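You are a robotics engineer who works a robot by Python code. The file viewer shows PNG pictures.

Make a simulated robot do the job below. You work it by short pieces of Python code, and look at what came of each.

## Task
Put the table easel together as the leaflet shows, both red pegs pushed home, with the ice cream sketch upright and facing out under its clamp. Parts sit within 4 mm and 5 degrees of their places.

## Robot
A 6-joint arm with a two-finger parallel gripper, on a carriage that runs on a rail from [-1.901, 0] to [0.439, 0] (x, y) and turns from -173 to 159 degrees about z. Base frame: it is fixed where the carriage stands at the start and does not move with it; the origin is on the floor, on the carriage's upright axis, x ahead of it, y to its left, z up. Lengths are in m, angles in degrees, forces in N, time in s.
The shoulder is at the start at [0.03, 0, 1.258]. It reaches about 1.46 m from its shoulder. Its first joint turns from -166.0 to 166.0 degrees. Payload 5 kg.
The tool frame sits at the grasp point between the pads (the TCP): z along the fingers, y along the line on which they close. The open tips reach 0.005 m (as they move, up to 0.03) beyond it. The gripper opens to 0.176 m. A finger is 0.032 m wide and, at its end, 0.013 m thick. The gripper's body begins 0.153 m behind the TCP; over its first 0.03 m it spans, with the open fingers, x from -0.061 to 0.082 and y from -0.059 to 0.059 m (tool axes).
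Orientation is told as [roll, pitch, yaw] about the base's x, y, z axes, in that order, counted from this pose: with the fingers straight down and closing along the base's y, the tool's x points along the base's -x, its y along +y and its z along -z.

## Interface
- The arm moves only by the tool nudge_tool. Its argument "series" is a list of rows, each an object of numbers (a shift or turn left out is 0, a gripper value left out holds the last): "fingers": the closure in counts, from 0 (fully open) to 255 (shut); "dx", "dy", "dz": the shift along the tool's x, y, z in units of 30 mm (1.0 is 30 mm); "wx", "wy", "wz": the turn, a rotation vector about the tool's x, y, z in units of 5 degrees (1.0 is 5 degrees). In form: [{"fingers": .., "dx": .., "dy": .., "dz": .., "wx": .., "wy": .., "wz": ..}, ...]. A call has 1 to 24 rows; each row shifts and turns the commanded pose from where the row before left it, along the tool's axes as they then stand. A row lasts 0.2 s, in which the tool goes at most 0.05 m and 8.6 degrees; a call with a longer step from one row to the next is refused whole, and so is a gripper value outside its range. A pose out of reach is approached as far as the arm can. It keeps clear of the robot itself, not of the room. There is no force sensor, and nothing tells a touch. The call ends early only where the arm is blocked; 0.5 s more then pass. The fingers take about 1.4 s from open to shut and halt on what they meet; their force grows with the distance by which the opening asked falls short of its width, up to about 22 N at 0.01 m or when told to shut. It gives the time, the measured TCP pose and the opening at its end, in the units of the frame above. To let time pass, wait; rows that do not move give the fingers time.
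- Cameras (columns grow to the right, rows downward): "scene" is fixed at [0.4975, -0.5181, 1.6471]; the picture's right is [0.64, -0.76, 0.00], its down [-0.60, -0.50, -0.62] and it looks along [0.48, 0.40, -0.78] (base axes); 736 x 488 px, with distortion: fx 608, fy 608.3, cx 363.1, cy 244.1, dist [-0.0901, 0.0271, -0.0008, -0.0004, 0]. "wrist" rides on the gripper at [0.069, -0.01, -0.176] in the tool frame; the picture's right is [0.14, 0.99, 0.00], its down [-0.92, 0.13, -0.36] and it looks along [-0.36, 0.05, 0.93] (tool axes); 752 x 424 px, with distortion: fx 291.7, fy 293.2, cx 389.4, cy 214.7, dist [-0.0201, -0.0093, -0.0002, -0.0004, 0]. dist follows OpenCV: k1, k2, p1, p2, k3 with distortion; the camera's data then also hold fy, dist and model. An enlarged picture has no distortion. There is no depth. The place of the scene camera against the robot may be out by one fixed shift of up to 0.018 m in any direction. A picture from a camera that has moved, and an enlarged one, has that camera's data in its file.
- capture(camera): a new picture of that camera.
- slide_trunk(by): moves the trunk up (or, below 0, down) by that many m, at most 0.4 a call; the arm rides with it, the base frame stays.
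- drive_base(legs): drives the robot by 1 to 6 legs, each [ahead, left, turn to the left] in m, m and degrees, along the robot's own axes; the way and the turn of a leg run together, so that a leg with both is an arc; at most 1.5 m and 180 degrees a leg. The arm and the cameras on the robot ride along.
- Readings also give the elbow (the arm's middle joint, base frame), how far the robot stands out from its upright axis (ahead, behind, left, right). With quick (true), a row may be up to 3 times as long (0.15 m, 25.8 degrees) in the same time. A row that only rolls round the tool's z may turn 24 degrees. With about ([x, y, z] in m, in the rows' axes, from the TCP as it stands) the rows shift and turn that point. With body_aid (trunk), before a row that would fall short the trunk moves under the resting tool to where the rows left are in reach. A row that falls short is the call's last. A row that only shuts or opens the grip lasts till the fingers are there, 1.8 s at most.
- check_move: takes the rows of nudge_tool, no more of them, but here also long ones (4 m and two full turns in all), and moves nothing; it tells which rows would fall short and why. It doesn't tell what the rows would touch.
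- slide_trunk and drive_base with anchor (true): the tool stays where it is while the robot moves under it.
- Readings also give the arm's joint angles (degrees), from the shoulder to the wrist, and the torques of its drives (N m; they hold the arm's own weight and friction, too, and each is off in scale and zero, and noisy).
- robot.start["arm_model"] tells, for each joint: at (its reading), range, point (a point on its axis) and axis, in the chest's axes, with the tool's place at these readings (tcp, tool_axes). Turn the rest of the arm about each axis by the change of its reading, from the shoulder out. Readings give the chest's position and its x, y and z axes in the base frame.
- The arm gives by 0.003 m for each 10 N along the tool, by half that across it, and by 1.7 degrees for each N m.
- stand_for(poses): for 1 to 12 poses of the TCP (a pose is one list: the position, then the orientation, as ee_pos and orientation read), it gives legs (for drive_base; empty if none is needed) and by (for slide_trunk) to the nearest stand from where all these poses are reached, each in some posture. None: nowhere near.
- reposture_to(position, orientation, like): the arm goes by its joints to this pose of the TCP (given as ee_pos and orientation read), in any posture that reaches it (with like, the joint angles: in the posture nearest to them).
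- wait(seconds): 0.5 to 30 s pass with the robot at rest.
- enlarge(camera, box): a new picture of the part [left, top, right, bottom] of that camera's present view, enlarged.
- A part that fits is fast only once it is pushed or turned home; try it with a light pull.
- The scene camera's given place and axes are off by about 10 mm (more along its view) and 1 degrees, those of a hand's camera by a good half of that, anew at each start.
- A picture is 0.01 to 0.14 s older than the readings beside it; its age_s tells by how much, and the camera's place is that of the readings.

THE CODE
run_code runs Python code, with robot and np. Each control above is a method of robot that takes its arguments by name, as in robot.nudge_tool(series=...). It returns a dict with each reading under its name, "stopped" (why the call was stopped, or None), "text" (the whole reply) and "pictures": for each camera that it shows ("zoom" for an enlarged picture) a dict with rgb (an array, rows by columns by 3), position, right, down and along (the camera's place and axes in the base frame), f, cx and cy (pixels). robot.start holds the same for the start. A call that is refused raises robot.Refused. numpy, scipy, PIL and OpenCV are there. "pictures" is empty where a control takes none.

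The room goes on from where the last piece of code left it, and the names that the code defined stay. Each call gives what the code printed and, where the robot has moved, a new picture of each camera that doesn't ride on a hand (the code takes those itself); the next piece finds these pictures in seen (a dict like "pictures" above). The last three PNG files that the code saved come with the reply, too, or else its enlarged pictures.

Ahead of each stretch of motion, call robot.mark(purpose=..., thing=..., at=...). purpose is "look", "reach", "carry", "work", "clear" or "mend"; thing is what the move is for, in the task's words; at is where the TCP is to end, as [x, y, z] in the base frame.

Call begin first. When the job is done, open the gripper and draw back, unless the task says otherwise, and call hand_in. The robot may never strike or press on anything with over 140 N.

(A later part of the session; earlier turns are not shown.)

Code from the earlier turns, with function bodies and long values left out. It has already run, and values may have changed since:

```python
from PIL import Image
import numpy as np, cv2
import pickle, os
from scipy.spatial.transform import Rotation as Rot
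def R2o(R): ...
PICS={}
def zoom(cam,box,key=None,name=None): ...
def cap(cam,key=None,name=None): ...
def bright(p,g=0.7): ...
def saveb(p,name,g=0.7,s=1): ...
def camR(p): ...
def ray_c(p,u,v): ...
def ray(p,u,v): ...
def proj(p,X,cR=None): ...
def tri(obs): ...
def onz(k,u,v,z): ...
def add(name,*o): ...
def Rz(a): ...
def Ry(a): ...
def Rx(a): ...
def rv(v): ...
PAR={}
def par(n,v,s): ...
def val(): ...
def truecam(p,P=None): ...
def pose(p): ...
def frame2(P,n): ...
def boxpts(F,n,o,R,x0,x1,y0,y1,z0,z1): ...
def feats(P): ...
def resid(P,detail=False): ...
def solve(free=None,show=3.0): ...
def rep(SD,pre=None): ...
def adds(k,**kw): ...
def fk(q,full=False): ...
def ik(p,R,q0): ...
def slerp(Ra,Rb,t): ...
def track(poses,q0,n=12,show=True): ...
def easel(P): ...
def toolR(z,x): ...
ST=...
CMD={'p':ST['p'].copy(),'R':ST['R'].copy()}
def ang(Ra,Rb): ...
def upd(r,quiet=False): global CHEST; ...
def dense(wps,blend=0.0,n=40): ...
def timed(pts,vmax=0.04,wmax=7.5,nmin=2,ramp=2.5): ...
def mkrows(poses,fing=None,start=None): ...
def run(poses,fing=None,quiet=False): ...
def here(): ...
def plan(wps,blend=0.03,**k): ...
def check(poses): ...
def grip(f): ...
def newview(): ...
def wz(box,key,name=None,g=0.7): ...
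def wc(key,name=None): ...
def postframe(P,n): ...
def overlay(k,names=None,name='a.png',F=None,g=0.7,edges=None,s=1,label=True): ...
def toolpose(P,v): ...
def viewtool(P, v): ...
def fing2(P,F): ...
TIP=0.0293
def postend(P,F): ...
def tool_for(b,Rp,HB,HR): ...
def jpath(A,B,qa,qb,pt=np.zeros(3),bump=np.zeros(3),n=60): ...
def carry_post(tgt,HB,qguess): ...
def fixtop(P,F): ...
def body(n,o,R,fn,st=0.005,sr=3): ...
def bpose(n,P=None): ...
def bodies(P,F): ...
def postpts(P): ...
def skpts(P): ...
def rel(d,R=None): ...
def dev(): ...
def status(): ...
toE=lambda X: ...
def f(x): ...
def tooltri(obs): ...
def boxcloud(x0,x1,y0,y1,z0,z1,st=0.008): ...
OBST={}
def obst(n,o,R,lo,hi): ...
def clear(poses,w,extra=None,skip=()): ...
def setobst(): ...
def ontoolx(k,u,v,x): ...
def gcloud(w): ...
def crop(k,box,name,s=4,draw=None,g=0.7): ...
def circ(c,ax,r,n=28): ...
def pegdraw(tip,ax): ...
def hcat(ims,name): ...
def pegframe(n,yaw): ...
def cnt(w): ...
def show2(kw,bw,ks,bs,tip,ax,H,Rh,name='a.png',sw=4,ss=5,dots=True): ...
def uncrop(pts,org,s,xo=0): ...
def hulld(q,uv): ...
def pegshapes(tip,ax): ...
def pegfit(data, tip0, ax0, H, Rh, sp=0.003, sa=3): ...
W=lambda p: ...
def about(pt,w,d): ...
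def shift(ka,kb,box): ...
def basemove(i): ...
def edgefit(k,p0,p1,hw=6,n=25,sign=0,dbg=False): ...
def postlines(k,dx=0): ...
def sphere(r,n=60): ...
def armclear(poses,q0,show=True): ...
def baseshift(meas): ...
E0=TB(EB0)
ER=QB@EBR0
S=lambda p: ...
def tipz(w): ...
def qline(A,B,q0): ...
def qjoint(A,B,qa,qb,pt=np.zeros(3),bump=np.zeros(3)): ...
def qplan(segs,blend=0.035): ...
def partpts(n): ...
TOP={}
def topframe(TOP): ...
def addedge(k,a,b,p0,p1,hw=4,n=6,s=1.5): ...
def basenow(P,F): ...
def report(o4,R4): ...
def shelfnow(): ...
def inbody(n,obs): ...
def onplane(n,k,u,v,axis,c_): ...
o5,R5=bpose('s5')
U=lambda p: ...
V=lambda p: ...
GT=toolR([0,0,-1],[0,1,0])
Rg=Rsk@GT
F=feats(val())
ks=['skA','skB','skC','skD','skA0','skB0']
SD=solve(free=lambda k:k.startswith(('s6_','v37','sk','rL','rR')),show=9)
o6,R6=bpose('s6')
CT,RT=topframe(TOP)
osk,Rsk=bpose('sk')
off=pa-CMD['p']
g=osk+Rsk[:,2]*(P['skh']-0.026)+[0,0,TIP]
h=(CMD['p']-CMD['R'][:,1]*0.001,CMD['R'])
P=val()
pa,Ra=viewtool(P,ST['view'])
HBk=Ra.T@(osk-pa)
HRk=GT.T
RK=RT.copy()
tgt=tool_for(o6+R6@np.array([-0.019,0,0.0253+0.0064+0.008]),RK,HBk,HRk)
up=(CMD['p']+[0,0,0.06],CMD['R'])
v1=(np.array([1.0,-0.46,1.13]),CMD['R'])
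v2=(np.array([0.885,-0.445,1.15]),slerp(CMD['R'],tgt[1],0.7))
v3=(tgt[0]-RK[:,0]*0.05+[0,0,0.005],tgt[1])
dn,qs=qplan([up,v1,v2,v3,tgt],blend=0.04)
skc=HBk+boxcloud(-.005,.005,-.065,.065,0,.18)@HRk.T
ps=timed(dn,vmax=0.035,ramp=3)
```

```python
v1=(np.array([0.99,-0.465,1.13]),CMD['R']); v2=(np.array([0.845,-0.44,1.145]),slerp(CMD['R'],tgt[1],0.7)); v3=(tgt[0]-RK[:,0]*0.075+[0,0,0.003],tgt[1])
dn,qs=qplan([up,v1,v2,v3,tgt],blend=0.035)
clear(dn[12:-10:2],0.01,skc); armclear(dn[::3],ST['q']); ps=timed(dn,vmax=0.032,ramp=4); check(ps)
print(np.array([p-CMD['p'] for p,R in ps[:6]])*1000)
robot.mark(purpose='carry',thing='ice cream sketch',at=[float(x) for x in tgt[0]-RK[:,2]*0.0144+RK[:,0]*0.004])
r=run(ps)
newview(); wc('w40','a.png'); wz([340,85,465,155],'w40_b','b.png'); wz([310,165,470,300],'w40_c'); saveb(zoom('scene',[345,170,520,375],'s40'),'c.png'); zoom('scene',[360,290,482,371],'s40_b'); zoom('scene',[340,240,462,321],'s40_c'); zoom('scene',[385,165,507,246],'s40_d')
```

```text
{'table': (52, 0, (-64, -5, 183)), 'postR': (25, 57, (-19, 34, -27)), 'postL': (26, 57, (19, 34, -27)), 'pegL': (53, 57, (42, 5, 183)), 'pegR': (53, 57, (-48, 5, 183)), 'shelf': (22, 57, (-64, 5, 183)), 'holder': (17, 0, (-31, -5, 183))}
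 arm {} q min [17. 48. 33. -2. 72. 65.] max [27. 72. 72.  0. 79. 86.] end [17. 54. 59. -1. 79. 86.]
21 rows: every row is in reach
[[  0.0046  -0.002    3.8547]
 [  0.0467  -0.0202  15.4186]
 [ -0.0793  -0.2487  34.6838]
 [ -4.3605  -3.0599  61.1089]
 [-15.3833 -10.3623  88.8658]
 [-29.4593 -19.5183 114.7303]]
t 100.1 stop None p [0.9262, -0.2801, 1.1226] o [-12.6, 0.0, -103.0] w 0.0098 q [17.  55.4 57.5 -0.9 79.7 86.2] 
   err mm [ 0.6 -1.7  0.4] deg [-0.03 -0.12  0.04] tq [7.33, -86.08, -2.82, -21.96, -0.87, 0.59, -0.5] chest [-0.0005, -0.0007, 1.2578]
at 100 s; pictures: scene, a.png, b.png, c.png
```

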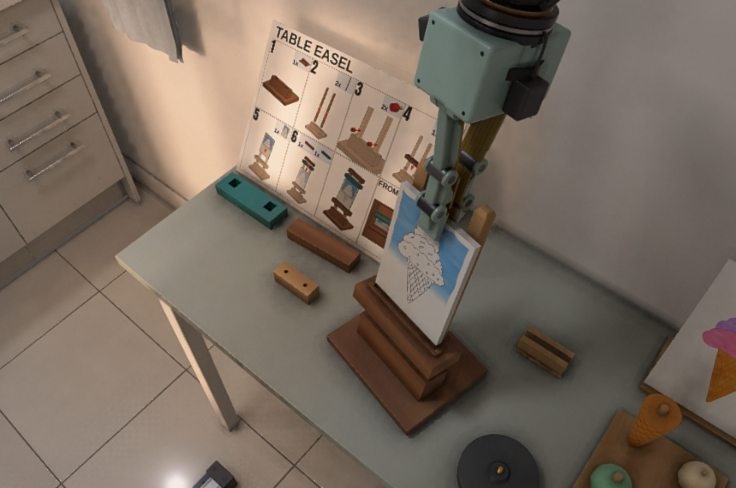

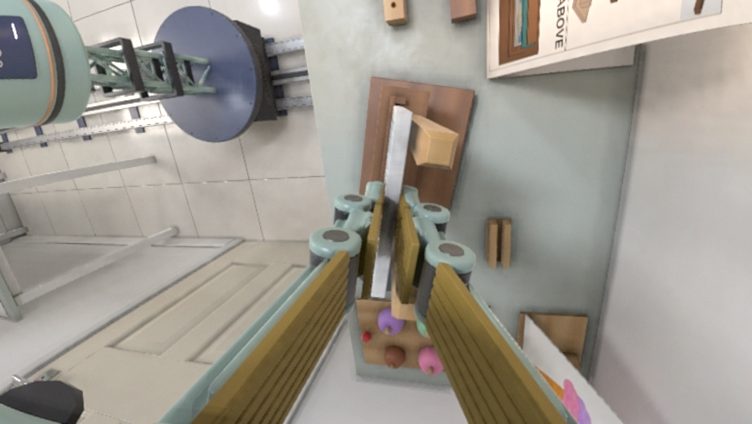

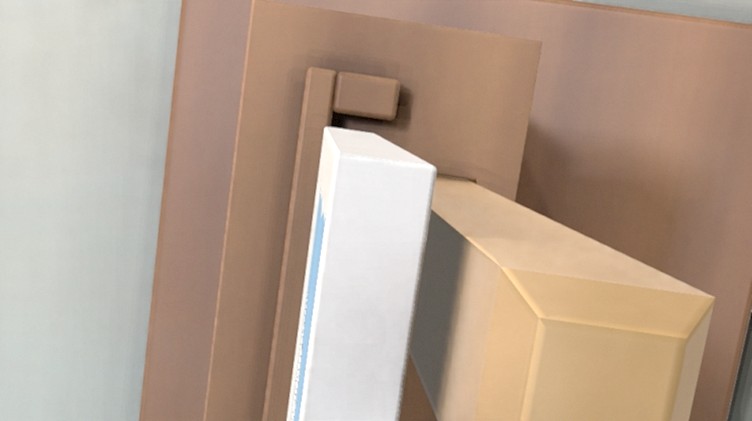

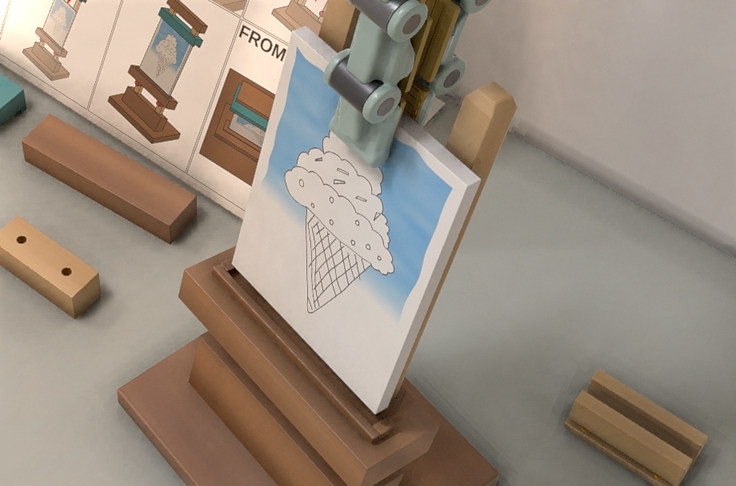

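```python
P=val(); pa,Ra=viewtool(P,'v40'); body('k2',pa+Ra@HBk,Ra@HRk,skpts,0.003,0.6); F=feats(val())
ks=['k2'+k for k in('A','B','C','D','A0','D0','C0')]+['s6'+k for k in('A','D','C','A0','D0')]
overlay('s40_b',ks,'a.png',F,label=False); overlay('s40_c',ks,'b.png',F,label=False); overlay('s40_d',ks,'c.png',F,label=False)
for k in('s40_b','s40_c','s40_d'): print({n:tuple(int(x) for x in proj(PICS[k],F[n])[0].round(0)) for n in ks})
```

```text
{'k2A': (248, -640), 'k2B': (284, -653), 'k2C': (728, -267), 'k2D': (693, -249), 'k2A0': (94, -51), 'k2D0': (458, 330), 'k2C0': (490, 311), 's6A': (-25, -34), 's6D': (437, 469), 's6C': (619, 359), 's6A0': (-41, 34), 's6D0': (410, 535)}
{'k2A': (369, -347), 'k2B': (404, -360), 'k2C': (852, 30), 'k2D': (817, 48), 'k2A0': (213, 248), 'k2D0': (580, 631), 'k2C0': (612, 612), 's6A': (93, 264), 's6D': (559, 772), 's6C': (742, 661), 's6A0': (77, 334), 's6D0': (531, 838)}
{'k2A': (99, 104), 'k2B': (134, 91), 'k2C': (581, 480), 'k2D': (546, 497), 'k2A0': (-57, 697), 'k2D0': (310, 1080), 'k2C0': (341, 1061), 's6A': (-177, 714), 's6D': (288, 1221), 's6C': (472, 1109), 's6A0': (-193, 783), 's6D0': (261, 1286)}
at 100 s; pictures: a.png, b.png, c.png
```

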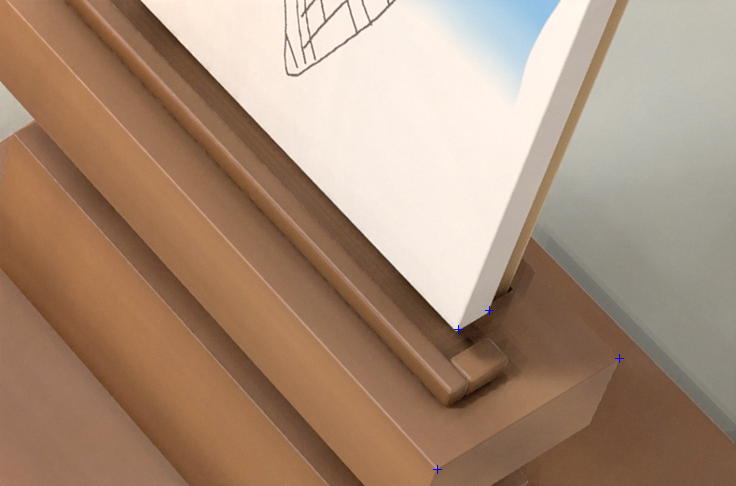

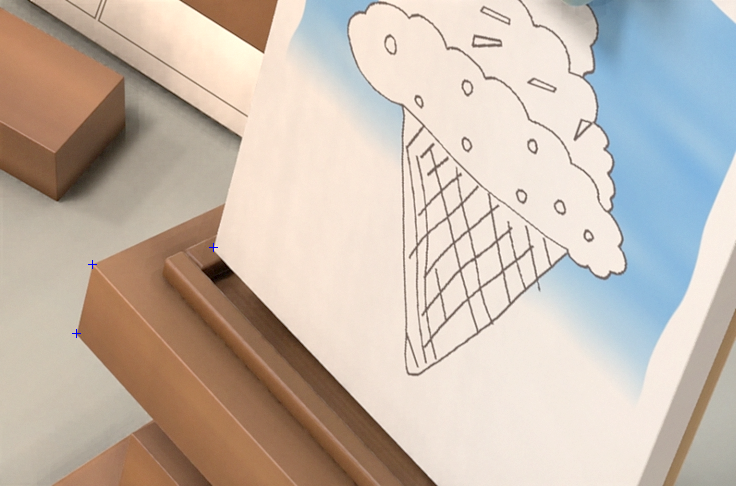

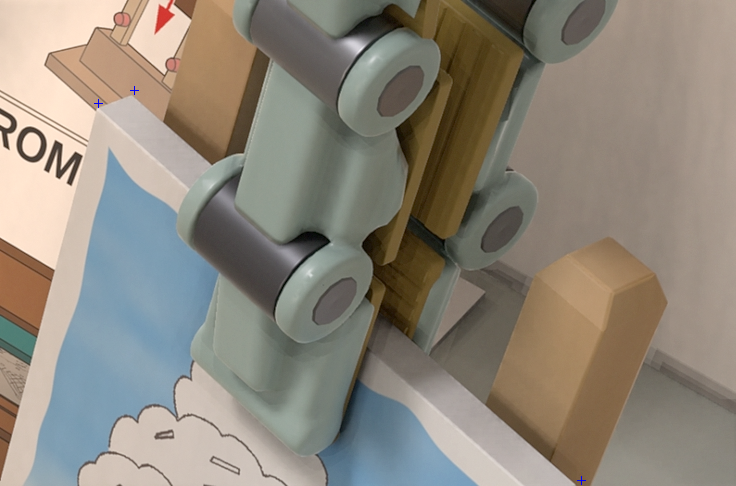

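```python
adds('s40_b',k2D0=(457,330),k2C0=(490,310)); adds('s40_c',k2A0=(215,249)); adds('s40_d',k2A=(98,108,2),k2B=(133,95,2),k2C=(580,485,3))
adds('w40_b',k2A0=(325,127),k2B0=(374,133),k2A=(337,153),k2B=(437,167),s6B=(542,42),s6A=(252,0,2),rLB=(714,297,2),rLA=(503,267,2))
SD=solve(free=lambda k:k.startswith(('k2_','v40','rL_r')),show=5)
P=val(); o7,R7=bpose('k2'); d=R6.T@(o7-o6)*1000; w=Rot.from_matrix(R6.T@R7).as_rotvec(degrees=True); print('sketch in shelf',d,w)
for n in('rL','rR'):
    b,Rp=bpose(n); print(n,'front face x in shelf frame at foot and at sketch top',[(R6.T@(b+Rp@[-0.009,0,z]-o6)*1000).round(1) for z in(0.104,0.283)])
```

```text
rms 0.6 970
sketch in shelf [-17.0937  -1.119   41.6022] [ 0.0316 -0.1782  0.3701]
rL front face x in shelf frame at foot and at sketch top [array([-8.6, 48.6, 25.4]), array([ -8.7,  48.7, 204.4])]
rR front face x in shelf frame at foot and at sketch top [array([ -8.6, -47.3,  25.4]), array([ -8.3, -47.2, 204.4])]
at 100 s; pictures: none, as the robot has not moved
```

```python
c1=about(o7,R6@[0,0.1,-0.35],R6@np.array([2.4,1.1,-6])/1000); c2=(c1[0]-R6[:,2]*0.0105,c1[1])
r=run(plan([c1,c2],blend=0.003,vmax=0.005)); status()
newview(); wz([340,85,465,155],'w41_b','a.png'); saveb(zoom('scene',[360,290,482,371],'s41_b'),'b.png'); saveb(zoom('scene',[340,240,462,321],'s41_c'),'c.png')
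```

```text
t 101.8 stop None p [0.9246, -0.2773, 1.1067] o [-12.7, -0.2, -103.4] w 0.0098 q [16.9 55.9 58.5 -1.  78.3 86.9] 
   err mm [-0.3 -0.3  1.2] deg [-0.15 -0.09 -0.01] tq [8.88, -83.57, -3.24, -21.17, -0.66, 0.27, -0.47] chest [-0.0006, -0.0007, 1.2578]
  cam-tool in easel [-12.0397   0.0679 247.0899]  dev [1.2665 0.5645 1.819 ] rot [-0.09 -0.02 -0.23]
at 102 s; pictures: scene, a.png, b.png, c.png
```

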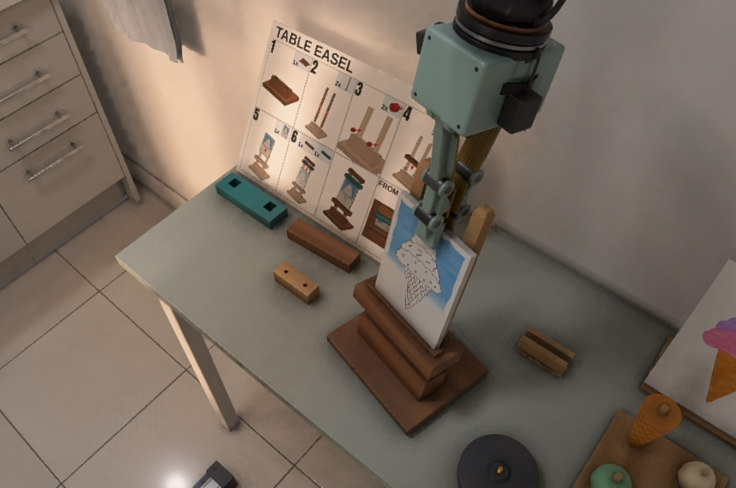

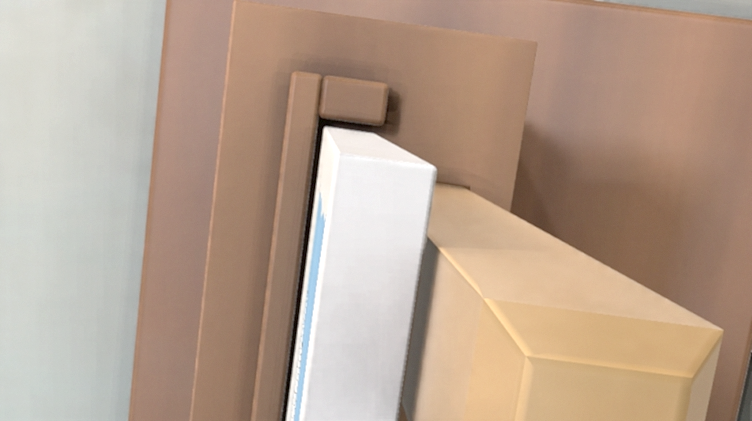

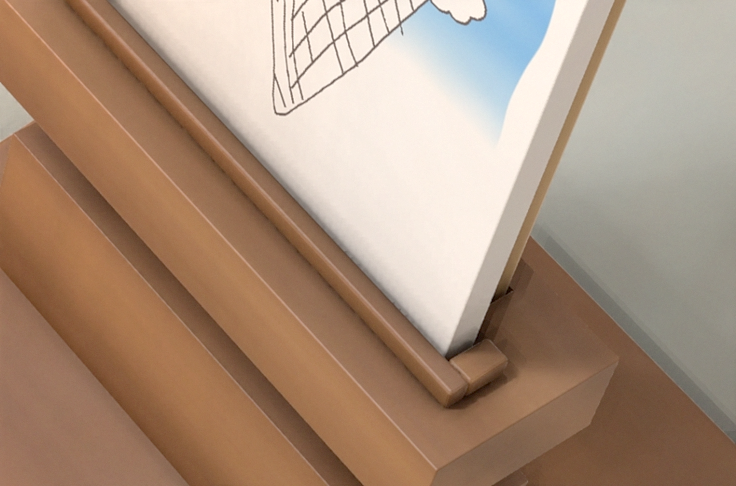

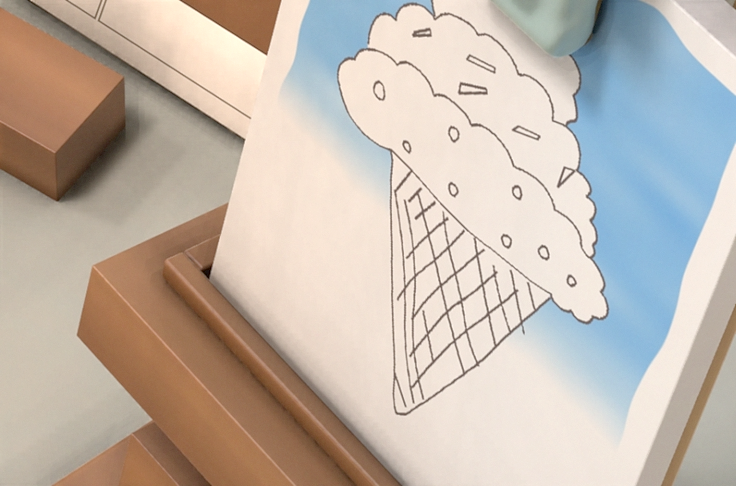

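```python
zoom('scene',[200,160,322,241],'s41_t'); print('clamp moved?',shift('s_teal','s41_t',[150,90,280,190]),shift('s_teal','s41_t',[370,235,545,400]))
zoom('scene',[262,212,384,293],'s41_u'); print('bar moved?',shift('s_top','s41_u',[130,25,260,170]),shift('s_top','s41_u',[490,240,600,380]))
print('leaflet foot',tri([('w0_teal',612,347),('w2_b',668,72),('w3_b',692,55)]),tri([('s_leafR',304,455),('w5_b',332,379),('w11_a',627,306),('w12_a',562,267)]))
P=val(); ot,Rt_=frame2(P,'te'); Rg=Rt_@GT; g=ot+[0,0,0.008+0.028]; pre=(g+[-0.003,0,0.05],Rg)
obst('sketch',o6,R6,[-.02,-.066,.025],[-.008,.066,.205])
clear([(g,Rg)],0.055,skip=('table',))
up=(CMD['p']+RK[:,2]*0.11,CMD['R']); v1=(np.array([0.95,-0.15,1.2]),slerp(CMD['R'],Rg,0.4)); v2=(np.array([0.955,0.13,1.0]),Rg)
dn,qs=qplan([up,v1,v2,pre],blend=0.05); clear(dn[:40:2],0.03); clear(dn[40::2],0.055); armclear(dn[::3],ST['q']); ps=timed(dn,vmax=0.042,ramp=3); check(ps)
```

```text
clamp moved? (array([ 0.  , -0.01]), 1.0) (array([-0.  , -0.01]), 0.996)
bar moved? (array([0.4 , 0.02]), 0.984) (array([0.08, 0.04]), 0.999)
leaflet foot (array([1.0124, 0.2439, 0.8067]), [np.float64(0.1), np.float64(0.1), np.float64(0.2)]) (array([ 1.0167, -0.1753,  0.8024]), [np.float64(0.6), np.float64(1.1), np.float64(0.6), np.float64(0.5)])
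{'te': (5, 0, (-16, -28, 15)), 'leaflet': (3, 0, (16, 42, 30))}
{'postR': (20, 0, (-19, 25, -10)), 'postL': (17, 11, (16, 25, 30)), 'sketch': (7, 0, (-16, 15, 30))}
{'table': (60, 67, (-16, 42, 30)), 'te': (36, 67, (16, 28, 30)), 'leaflet': (32, 67, (16, 42, 30)), 'postL': (22, 3, (-16, 28, 30))}
 arm {} q min [-9. 49. 49. -1. 44. 87.] max [17. 61. 77.  1. 89. 99.] end [-9. 61. 75.  0. 44. 99.]
20 rows: every row is in reach
at 102 s; pictures: scene, 344_zoom.png, 345_zoom.png
```

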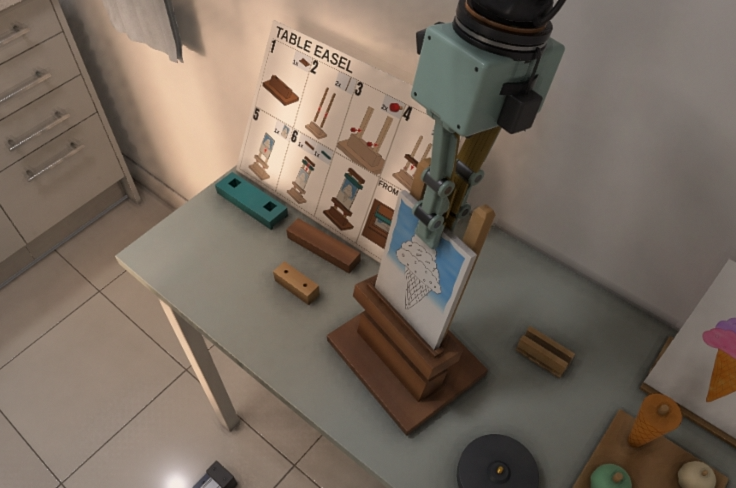

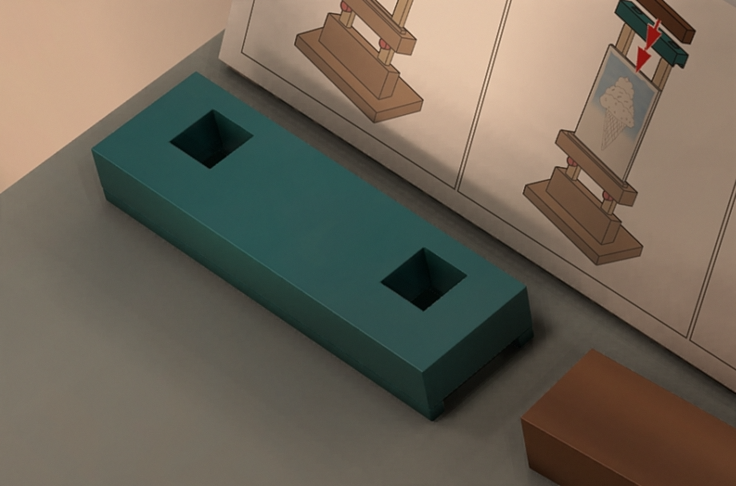

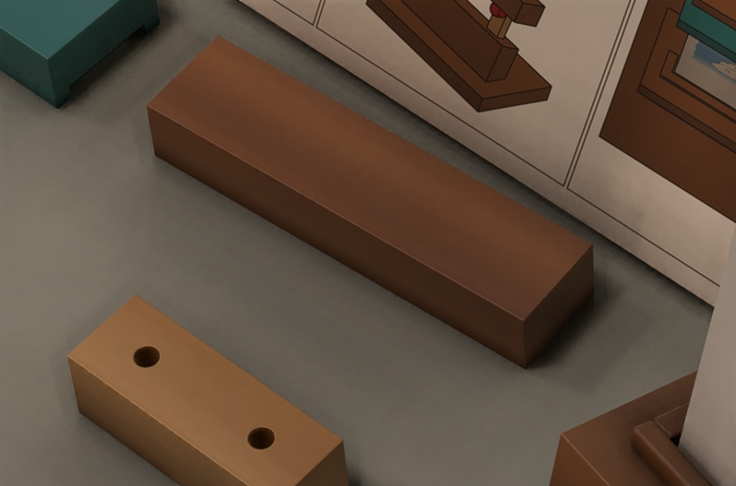

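```python
def gcloud(w):
    h=w/2; dz=np.sqrt(0.21**2-(h+0.014)**2)-0.21+0.0022; L=[boxcloud(-.061,.082,-.059,.059,-.26,-.153,.012),boxcloud(.06,.10,-.04,.02,-.22,-.165,.012)]
    for s in(1,-1):
        for B in (boxcloud(-.016,.016,h,h+.015,-0.01+dz,.03+dz,.005),boxcloud(-.019,.019,min(h,0.06),h+.029,-.085+dz,-.01+dz),boxcloud(-.019,.019,min(0.03,h),max(.065,h+.02),-.153,-.085+dz,.012)):
            L.append(B*[1,s,1])
    return np.vstack(L)
obst('leaflet',[1.012,0.035,0.802],Ry(29),[0,-.21,0],[.004,.21,.303])
GE=toolR([0,0,-1],[-1,0,0]); Rg=Rt_@GE; g=ot+[0,0,0.007+0.0123]; pre=(g+[0,0,0.045],Rg)
clear([(g,Rg)],0.162,skip=('table',))
up=(CMD['p']+RK[:,2]*0.115,CMD['R']); v1=(np.array([0.945,-0.14,1.2]),slerp(CMD['R'],Rg,0.4)); v2=(np.array([0.95,0.13,0.99]),Rg)
dn,qs=qplan([up,v1,v2,pre],blend=0.05); ps=timed(dn,vmax=0.042,ramp=3); check(ps)
ws=np.interp(np.arange(len(ps)),[0,8,16,30],[0.03,0.03,0.162,0.162]); clear(ps,ws); clear(dn[:55:2],0.03); armclear(dn[::3],ST['q'])
```

```text
{'te': (6, 0, (-16, -81, -1)), 'tb': (12, 0, (-16, -96, -1)), 'leaflet': (27, 0, (-16, 91, 9))}
22 rows: every row is in reach
{'table': (55, 21, (-16, 81, 9)), 'te': (32, 21, (-16, -81, 9)), 'tb': (34, 21, (-16, -96, 9)), 'postR': (20, 0, (-19, 25, -10)), 'leaflet': (48, 21, (-16, 91, 9)), 'postL': (17, 0, (19, 15, -35)), 'sketch': (7, 0, (-16, 15, 30))}
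{'postR': (20, 0, (-19, 25, -10)), 'postL': (17, 0, (19, 15, -43)), 'sketch': (7, 0, (-16, 15, 30))}
 arm {} q min [-9. 48. 47. -2. 43.  9.] max [17. 63. 78.  0. 90. 87.] end [-9. 63. 74.  0. 43.  9.]
at 102 s; pictures: scene
```

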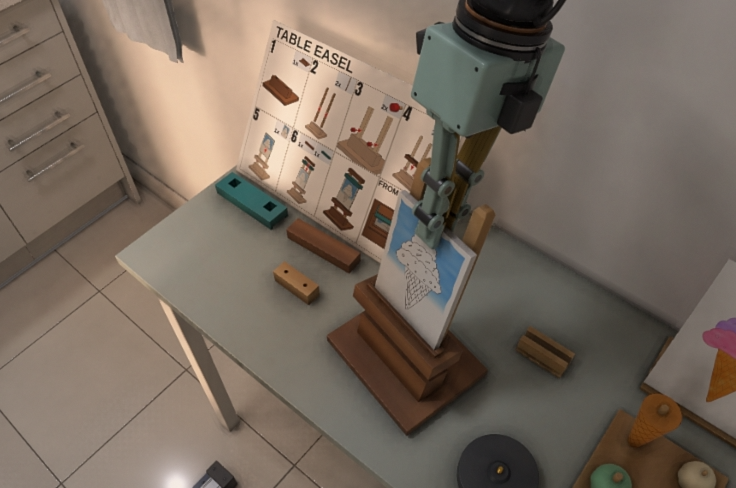

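```python
robot.mark(purpose='clear',thing='ice cream sketch',at=[float(x) for x in up[0]])
r=grip(cnt(0.03))
robot.mark(purpose='reach',thing='clamp',at=[float(x) for x in g])
r=run(ps,fing=[cnt(w) for w in ws])
newview(); wc('w42','a.png'); wz([235,130,395,230],'w42_a'); wz([420,150,580,260],'w42_b'); saveb(zoom('scene',[345,150,520,375],'s42'),'c.png'); zoom('scene',[395,150,517,231],'s42_d')
F=feats(val()); ks=['te'+k for k in ('A','B','C','D','A0','D0','LA','LB','LC','LD','RA','RB','RC','RD')]
overlay('w42_a',ks,'t1.png',F,label=False); overlay('w42_b',ks,'t2.png',F,label=False); hcat([Image.open('t1.png'),Image.open('t2.png')],'b.png'); os.remove('t1.png'); os.remove('t2.png')
```

```text
t 102.5 stop None p [0.9237, -0.2759, 1.1042] o [-12.7, -0.2, -103.4] w 0.0306 q [16.9 55.9 58.7 -1.  78.1 86.9] 
   err mm [-1.2  1.1 -1.3] deg [-0.15 -0.09 -0.01] tq [8.45, -84.42, -2.08, -21.8, -0.88, 0.49, -0.6] chest [-0.0006, -0.0007, 1.2578]
t 107.4 stop None p [0.9714, 0.1548, 0.8654] o [-0.1, 0.2, 0.1] w 0.162 q [-9.3 63.2 73.8 -0.1 43.2  9.4] 
   err mm [0.6 0.4 0.1] deg [-0.1   0.2   0.17] tq [7.83, -84.65, -2.03, -18.59, -0.87, -0.08, -0.27] chest [-0.0006, -0.0007, 1.2578]
at 107 s; pictures: scene, a.png, c.png, b.png
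```

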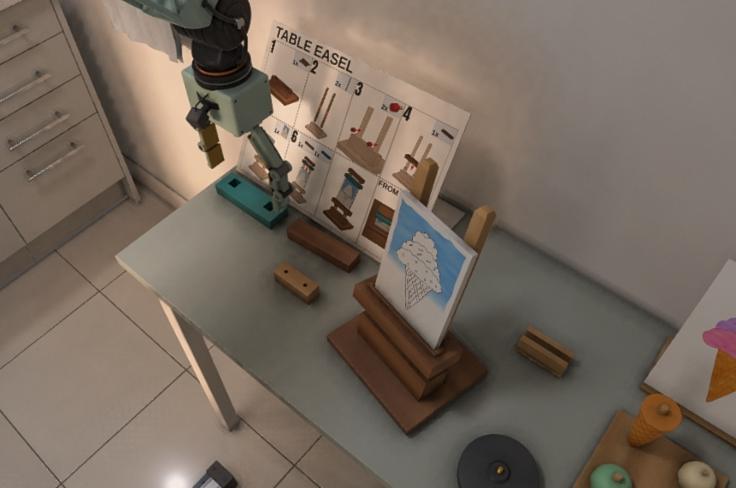

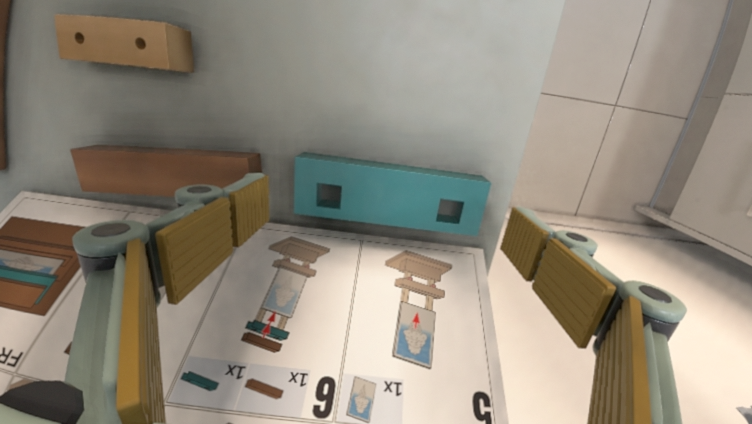

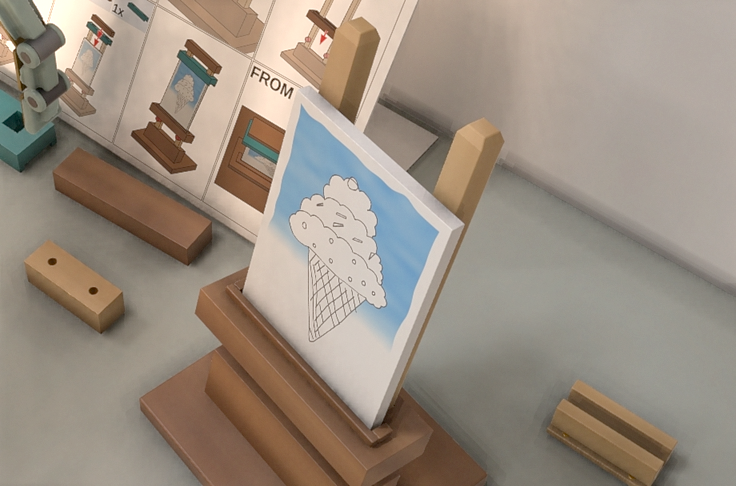

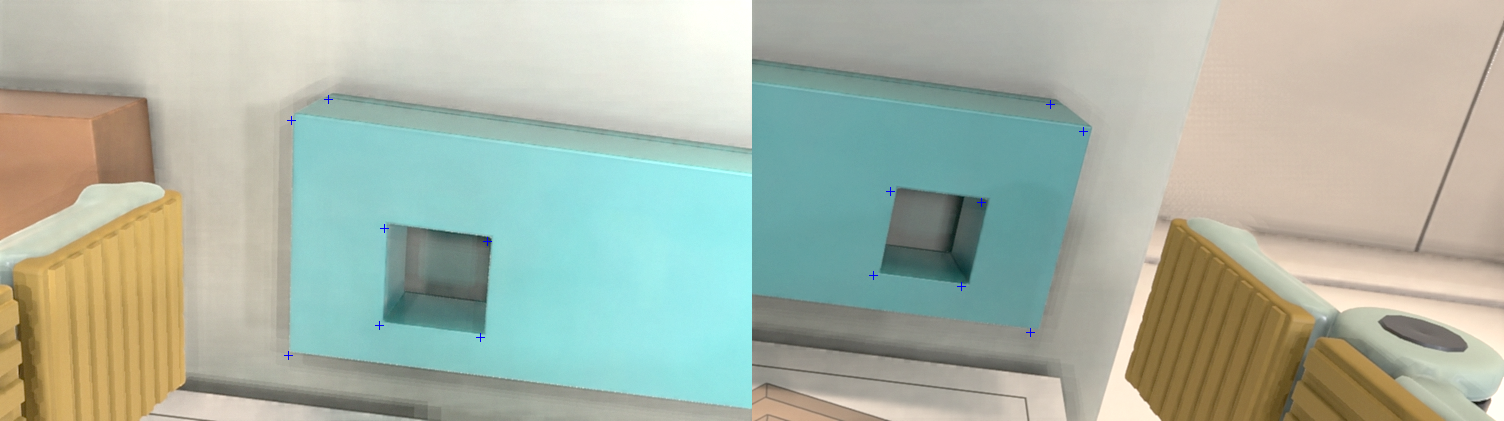

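```python
adds('w42_a',teD=(294,114),teD0=(332,93),teC=(290,351),teRD=(388,224),teRA=(492,237),teRB=(485,333),teRC=(384,320),tbA=(91,118),tbA0=(146,97))
adds('w42_b',teA=(339,126),teA0=(304,99),teB=(287,328),teLD=(145,187),teLA=(237,198),teLB=(217,283),teLC=(128,272))
SD=solve(free=lambda k:k.startswith(('v42','tex','tey','tea')),show=6); rep(SD)
def ontooly(k,u,v,y):
    c,d=ray(PICS[k],u,v); p,R=viewtool(val(),PICS[k]['view']); c=R.T@(c-p); d=R.T@d; return ((c+d*(y-c[1])/d[1])*1000).round(1)
print('tips',ontooly('w42_a',180,192,-0.081),ontooly('w42_a',185,388,-0.081),ontooly('w42_b',422,218,0.081),ontooly('w42_b',373,375,0.081))
P=val(); ot,Rt_=frame2(P,'te'); pa,Ra=viewtool(P,'v42'); off=pa-CMD['p']; print(off*1000)
g=ot+[0,0,0.007+0.0123]; Rg=Rt_@GE
r=run(plan([(g-off*0.6,Rg)],vmax=0.016))
newview(); wc('w43','a.png'); saveb(zoom('scene',[200,160,322,241],'s43_t'),'b.png')
```

```text
rms 0.6 1002
tex=970.83±0.05; tey=154.42±0.05; tea=-0.07±0.04; v42_tx=1.15±0.21; v42_rx=-0.04±0.05; v42_ty=-0.64±0.22; v42_ry=-0.08±0.05; v42_tz=-1.01±0.19; v42_rz=-0.01±0.04
tips [ 16.2 -81.    7.7] [-16.7 -81.    8.1] [15.9 81.   8.1] [-15.6  81.    8.7]
[ 0.3441 -0.4942  0.8278]
t 109.0 stop None p [0.9701, 0.1537, 0.8196] o [0.0, 0.1, 0.1] w 0.1622 q [-9.3 66.  73.4  0.  40.7  9.4] 
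   err mm [-0.5 -1.  -0.2] deg [-0.    0.1   0.17] tq [8.45, -84.57, -3.55, -17.75, -0.69, 0.02, -0.33] chest [-0.0007, -0.0007, 1.2578]
at 109 s; pictures: scene, a.png, b.png
```

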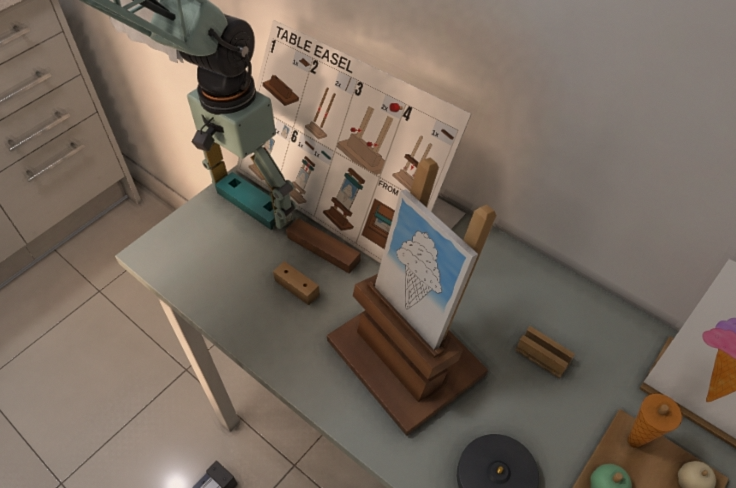

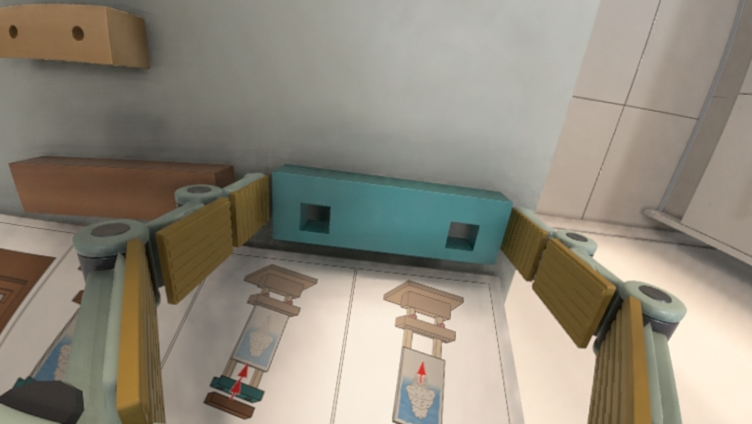

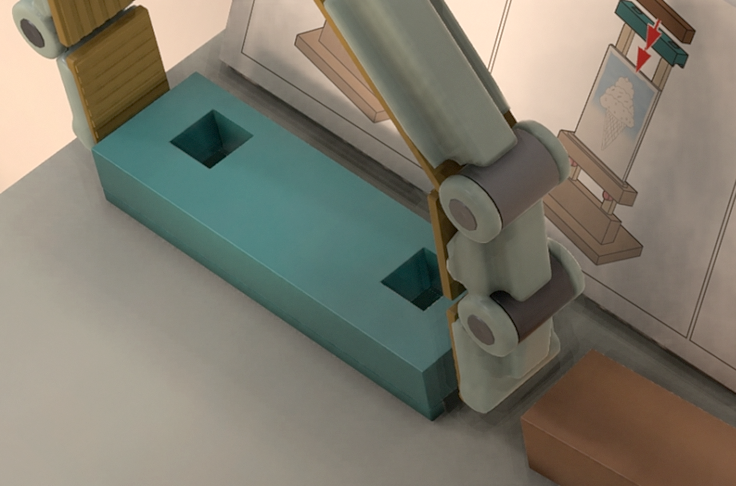

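```python
r=run([here()]*4,fing=[cnt(0.153),cnt(0.144),cnt(0.130),cnt(0.120)])
newview(); wz([235,145,375,265],'w44_a'); wz([410,165,550,285],'w44_b')
F=feats(val()); overlay('w44_a',ks,'a.png',F,label=False); overlay('w44_b',ks,'b.png',F,label=False)
for k in('w44_a','w44_b'): print({n:tuple(int(x) for x in proj(PICS[k],F[n])[0].round(0)) for n in ks})
zoom('scene',[395,150,517,231],'s44_d'); print('tops',shift('s37_d','s44_d',[175,40,262,110]),shift('s37_d','s44_d',[500,315,610,400]))
saveb(zoom('scene',[385,175,507,266],'s44_e'),'c.png')
```

```text
t 110.3 stop None p [0.9701, 0.1539, 0.8196] o [0.0, 0.1, 0.1] w 0.15 q [-9.3 66.  73.3  0.  40.7  9.4] 
   err mm [-0.5 -0.8 -0.2] deg [-0.    0.1   0.17] tq [8.82, -86.21, -4.31, -18.52, -0.98, -0.01, -0.02] chest [-0.0006, -0.0007, 1.2578]
{'teA': (1103, 205), 'teB': (1038, 423), 'teC': (264, 332), 'teD': (261, 98), 'teA0': (1057, 167), 'teD0': (307, 71), 'teLA': (985, 284), 'teLB': (962, 374), 'teLC': (864, 363), 'teLD': (884, 271), 'teRA': (465, 219), 'teRB': (459, 314), 'teRC': (357, 302), 'teRD': (359, 206)}
{'teA': (486, 135), 'teB': (421, 352), 'teC': (-351, 262), 'teD': (-354, 28), 'teA0': (440, 98), 'teD0': (-309, 1), 'teLA': (369, 213), 'teLB': (345, 304), 'teLC': (247, 292), 'teLD': (268, 201), 'teRA': (-151, 149), 'teRB': (-157, 244), 'teRC': (-259, 232), 'teRD': (-257, 136)}
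tops (array([0.51, 0.12]), 0.997) (array([1.57, 1.17]), 0.996)
at 110 s; pictures: scene, a.png, b.png, c.png
```

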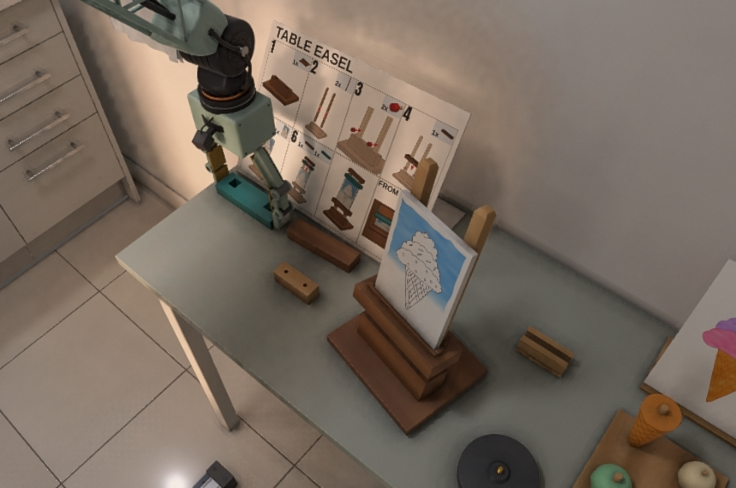

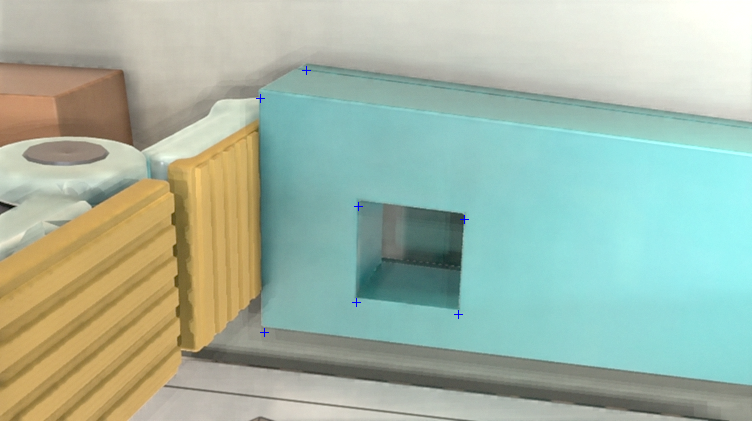

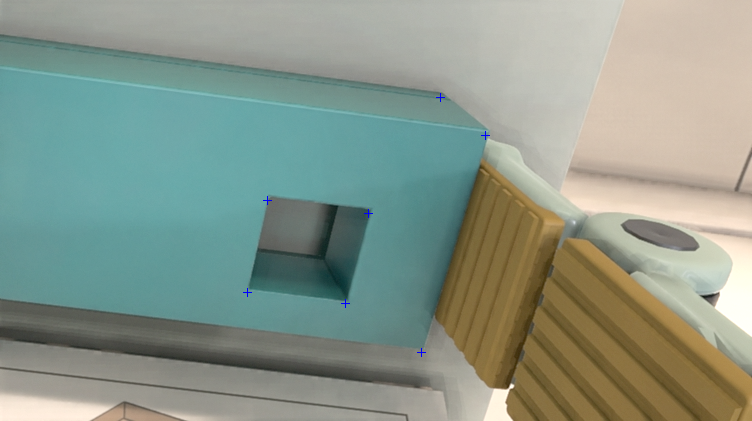

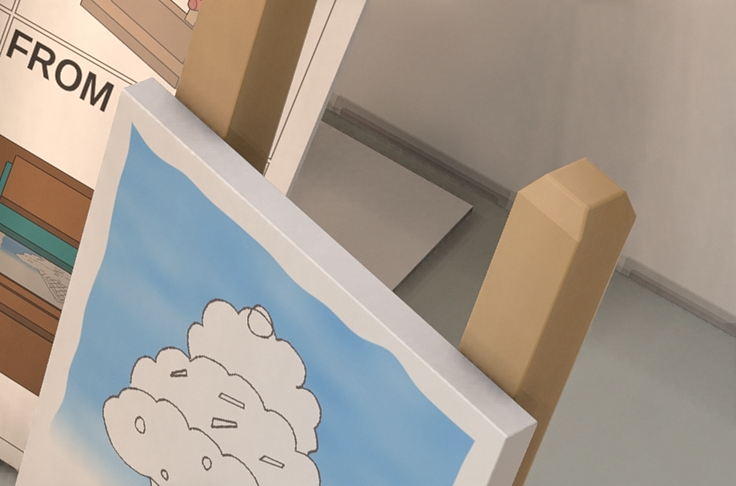

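```python
P=val(); body('t2',ot+Rt_@[P['tehx'],0,0],Rt_,partpts('te'),0.002,0.3)
adds('w44_a',t2D=(260,91),t2D0=(307,64),t2C=(263,327),t2RD=(359,200),t2RA=(466,213),t2RB=(459,309),t2RC=(357,297))
adds('w44_b',t2A=(489,130),t2A0=(443,92),t2B=(424,349),t2LD=(269,195),t2LA=(371,208),t2LB=(347,300),t2LC=(249,288))
body('k3',o6+R6@[-0.0138,0,0.0253],R6,skpts,0.0015,0.4); PAR['k3_tz'][2]=0.0005
adds('s44_e',k3A=(123,88,2),k3B=(152,77,2),k3D=(506,438,2),k3C=(537,422,2))
SD=solve(free=lambda k:k.startswith(('t2_','k3_')),show=6)
P=val(); o8,R8=bpose('k3'); print('sketch foot in shelf',R6.T@(o8-o6)*1000,Rot.from_matrix(R6.T@R8).as_rotvec(degrees=True),'top in easel',ER.T@(o8+R8[:,2]*P['skh']-E0)*1000)
pa,Ra=viewtool(P,'v44'); o9,R9=bpose('t2'); HBt=Ra.T@(o9-pa); HRt=Ra.T@R9; print(HBt,Rot.from_matrix(HRt@GE).as_rotvec(degrees=True))
TOP['qR']=TOP['qR']+ER@[0,-0.0003,0]; CT,RT=topframe(TOP)
tgt=tool_for(CT+RT[:,2]*0.008,RT,HBt,HRt); hi=(tgt[0]+RT[:,2]*0.035,tgt[1]); lift=(CMD['p']+[-0.003,0,0.07],CMD['R'])
midp=(np.array([0.96,-0.05,1.215]),slerp(CMD['R'],tgt[1],0.7))
dn,qs=qplan([lift,midp,hi,tgt],blend=0.04); tec=HBt+boxcloud(-.027,.018,-.075,.075,0,.024)@HRt.T; OBST.pop('te')
clear(dn[10:-8:2],0.15,tec); armclear(dn[::3],ST['q']); ps=timed(dn,vmax=0.04,ramp=3); check(ps)
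```

```text
rms 0.59 1038
sketch foot in shelf [-14.0379   0.175   25.186 ] [-0.0885 -0.0436 -0.275 ] top in easel [-11.2725  -0.1296 243.7029]
[-0.0049  0.      0.0208] [ 0.0062 -0.1205  0.0482]
{'table': (39, 0, (22, 75, 21)), 'tb': (30, 0, (-16, -90, 12)), 'postR': (35, 80, (-14, -50, 21)), 'leaflet': (36, 0, (-23, 75, 21)), 'postL': (35, 80, (-14, 42, 21))}
 arm {} q min [-9. 50. 43. -1. 41. -4.] max [17. 66. 74.  1. 92.  9.] end [17. 58. 45. -1. 91. -4.]
21 rows: every row is in reach
at 110 s; pictures: scene
```

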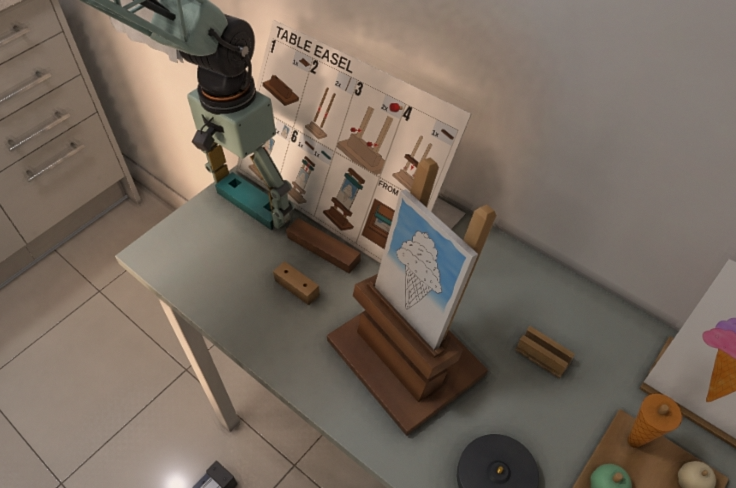

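```python
robot.mark(purpose='carry',thing='clamp',at=[float(x) for x in tgt[0]-RT[:,2]*0.064])
r=run(ps,fing=255)
newview(); wc('w45','a.png'); wz([235,145,375,265],'w45_a'); wz([410,165,550,285],'w45_b'); saveb(zoom('scene',[385,110,545,260],'s45'),'c.png')
hcat([Image.fromarray(bright(PICS['w45_a'])).crop((200,0,752,421)),Image.fromarray(bright(PICS['w45_b'])).crop((0,0,552,421))],'b.png')
```

```text
t 115.1 stop None p [0.9513, -0.2825, 1.1811] o [-0.1, 12.9, -13.1] w 0.15 q [16.7 57.1 46.6 -0.9 89.1 -3.6] 
   err mm [-1.9  0.5  1.9] deg [-0.13  0.08 -0.07] tq [8.97, -85.81, -2.51, -22.73, -0.67, 0.66, -0.24] chest [-0.0006, -0.0007, 1.2578]
at 115 s; pictures: scene, a.png, c.png, b.png
```

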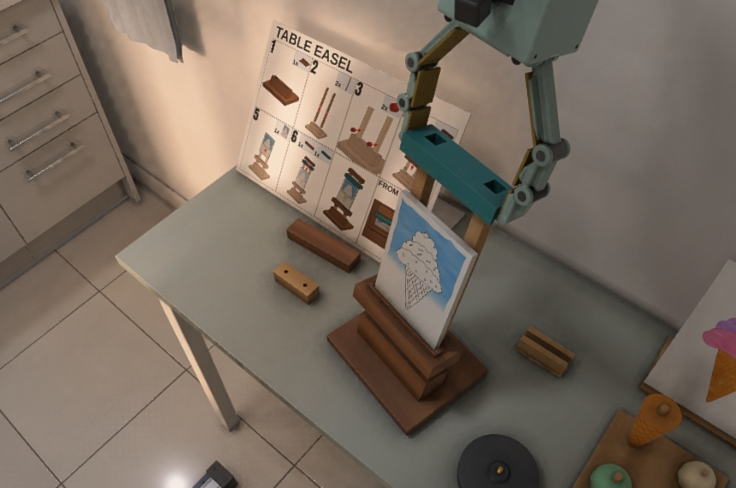

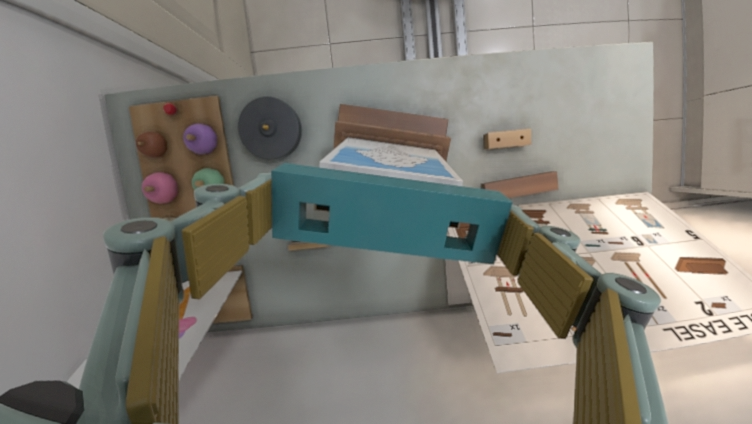

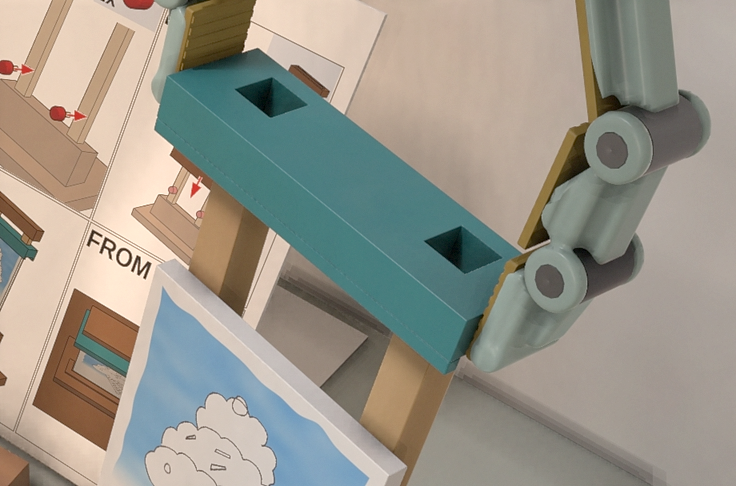

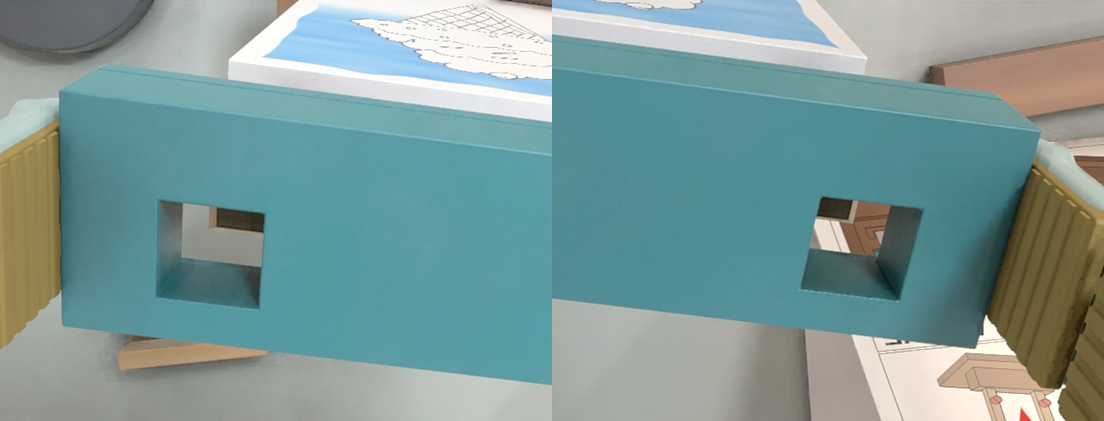

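```python
P=val(); pa,Ra=viewtool(P,'v45'); body('t3',pa+Ra@HBt,Ra@HRt,partpts('te'),0.003,0.5)
adds('w45_a',t3D=(260,91),t3D0=(307,64),t3C=(263,326),t3RD=(359,199.5),t3RA=(466,212.5),t3RB=(459,308.5),t3RC=(357,296.5),rRC=(409,228,2),k3D=(429,59,2))
adds('w45_b',t3A=(488,129.5),t3A0=(443,92),t3B=(424,348),t3LD=(269,195),t3LA=(371,208),t3LB=(347,300),t3LC=(249,288),rLB=(301,223,2),k3A=(315,58,2))
adds('s45',t3A=(166,75),t3A0=(154,130),t3B=(258,48),t3D=(466,320),t3D0=(444,375),t3LA=(235,88),t3LB=(270,76),t3LC=(307,105),t3LD=(272,117),t3RA=(424,240),t3RB=(460,226),t3RC=(502,258),t3RD=(466,273))
SD=solve(free=lambda k:k.startswith(('t3_','v45')),show=5); rep(SD)
P=val(); o4,R4=bpose('t3'); report(o4,R4)
```

```text
rms 0.6 1100
v45_tx=0.19±0.25; v45_rx=0.00±0.05; v45_ty=-0.00±0.22; v45_ry=-0.01±0.05; v45_tz=-0.08±0.25; v45_rz=0.00±0.05; t3_tx=0.18±0.22; t3_rx=0.07±0.13; t3_ty=0.03±0.16; t3_ry=0.05±0.25; t3_tz=-0.14±0.20; t3_rz=0.01±0.09
qL hole minus top [-1.8862 -0.721   9.5627]
qR hole minus top [-1.8706 -0.292   9.6564]
rot [0.0144 0.0245 0.0093]
at 115 s; pictures: none, as the robot has not moved
```

```python
c1=(CMD['p']+RT@np.array([1.7,0.5,-7])/1000,CMD['R']); c2=(CMD['p']+RT@np.array([1.5,0.5,-65.5])/1000,CMD['R'])
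r=run(plan([c1,c2],blend=0.003,vmax=0.008,ramp=3)); status()
newview(); wc('w46','a.png'); wz([235,145,375,265],'w46_a'); wz([410,165,550,285],'w46_b'); saveb(zoom('scene',[375,140,535,290],'s46'),'c.png')
hcat([Image.fromarray(bright(PICS['w46_a'])).crop((200,0,752,421)),Image.fromarray(bright(PICS['w46_b'])).crop((0,0,552,421))],'b.png')
pt,Rt=dev(); print('clamp in easel',ER.T@(pt+Rt@HBt-E0)*1000)
```

```text
t 117.7 stop None p [0.9394, -0.2802, 1.1154] o [-0.1, 13.0, -13.1] w 0.15 q [16.8 57.6 53.7 -0.9 81.7 -3.5] 
   err mm [-1.3 -0.6  0.4] deg [-0.1   0.18 -0.07] tq [8.79, -85.75, -1.14, -22.65, -0.83, -0.07, -0.36] chest [-0.0007, -0.0007, 1.2578]
  cam-tool in easel [ -0.6059   0.1787 259.604 ]  dev [-0.9125 -0.5188  1.7032] rot [-0.06  0.24 -0.09]
clamp in easel [  3.9215   0.1713 238.7553]
at 118 s; pictures: scene, a.png, c.png, b.png
```

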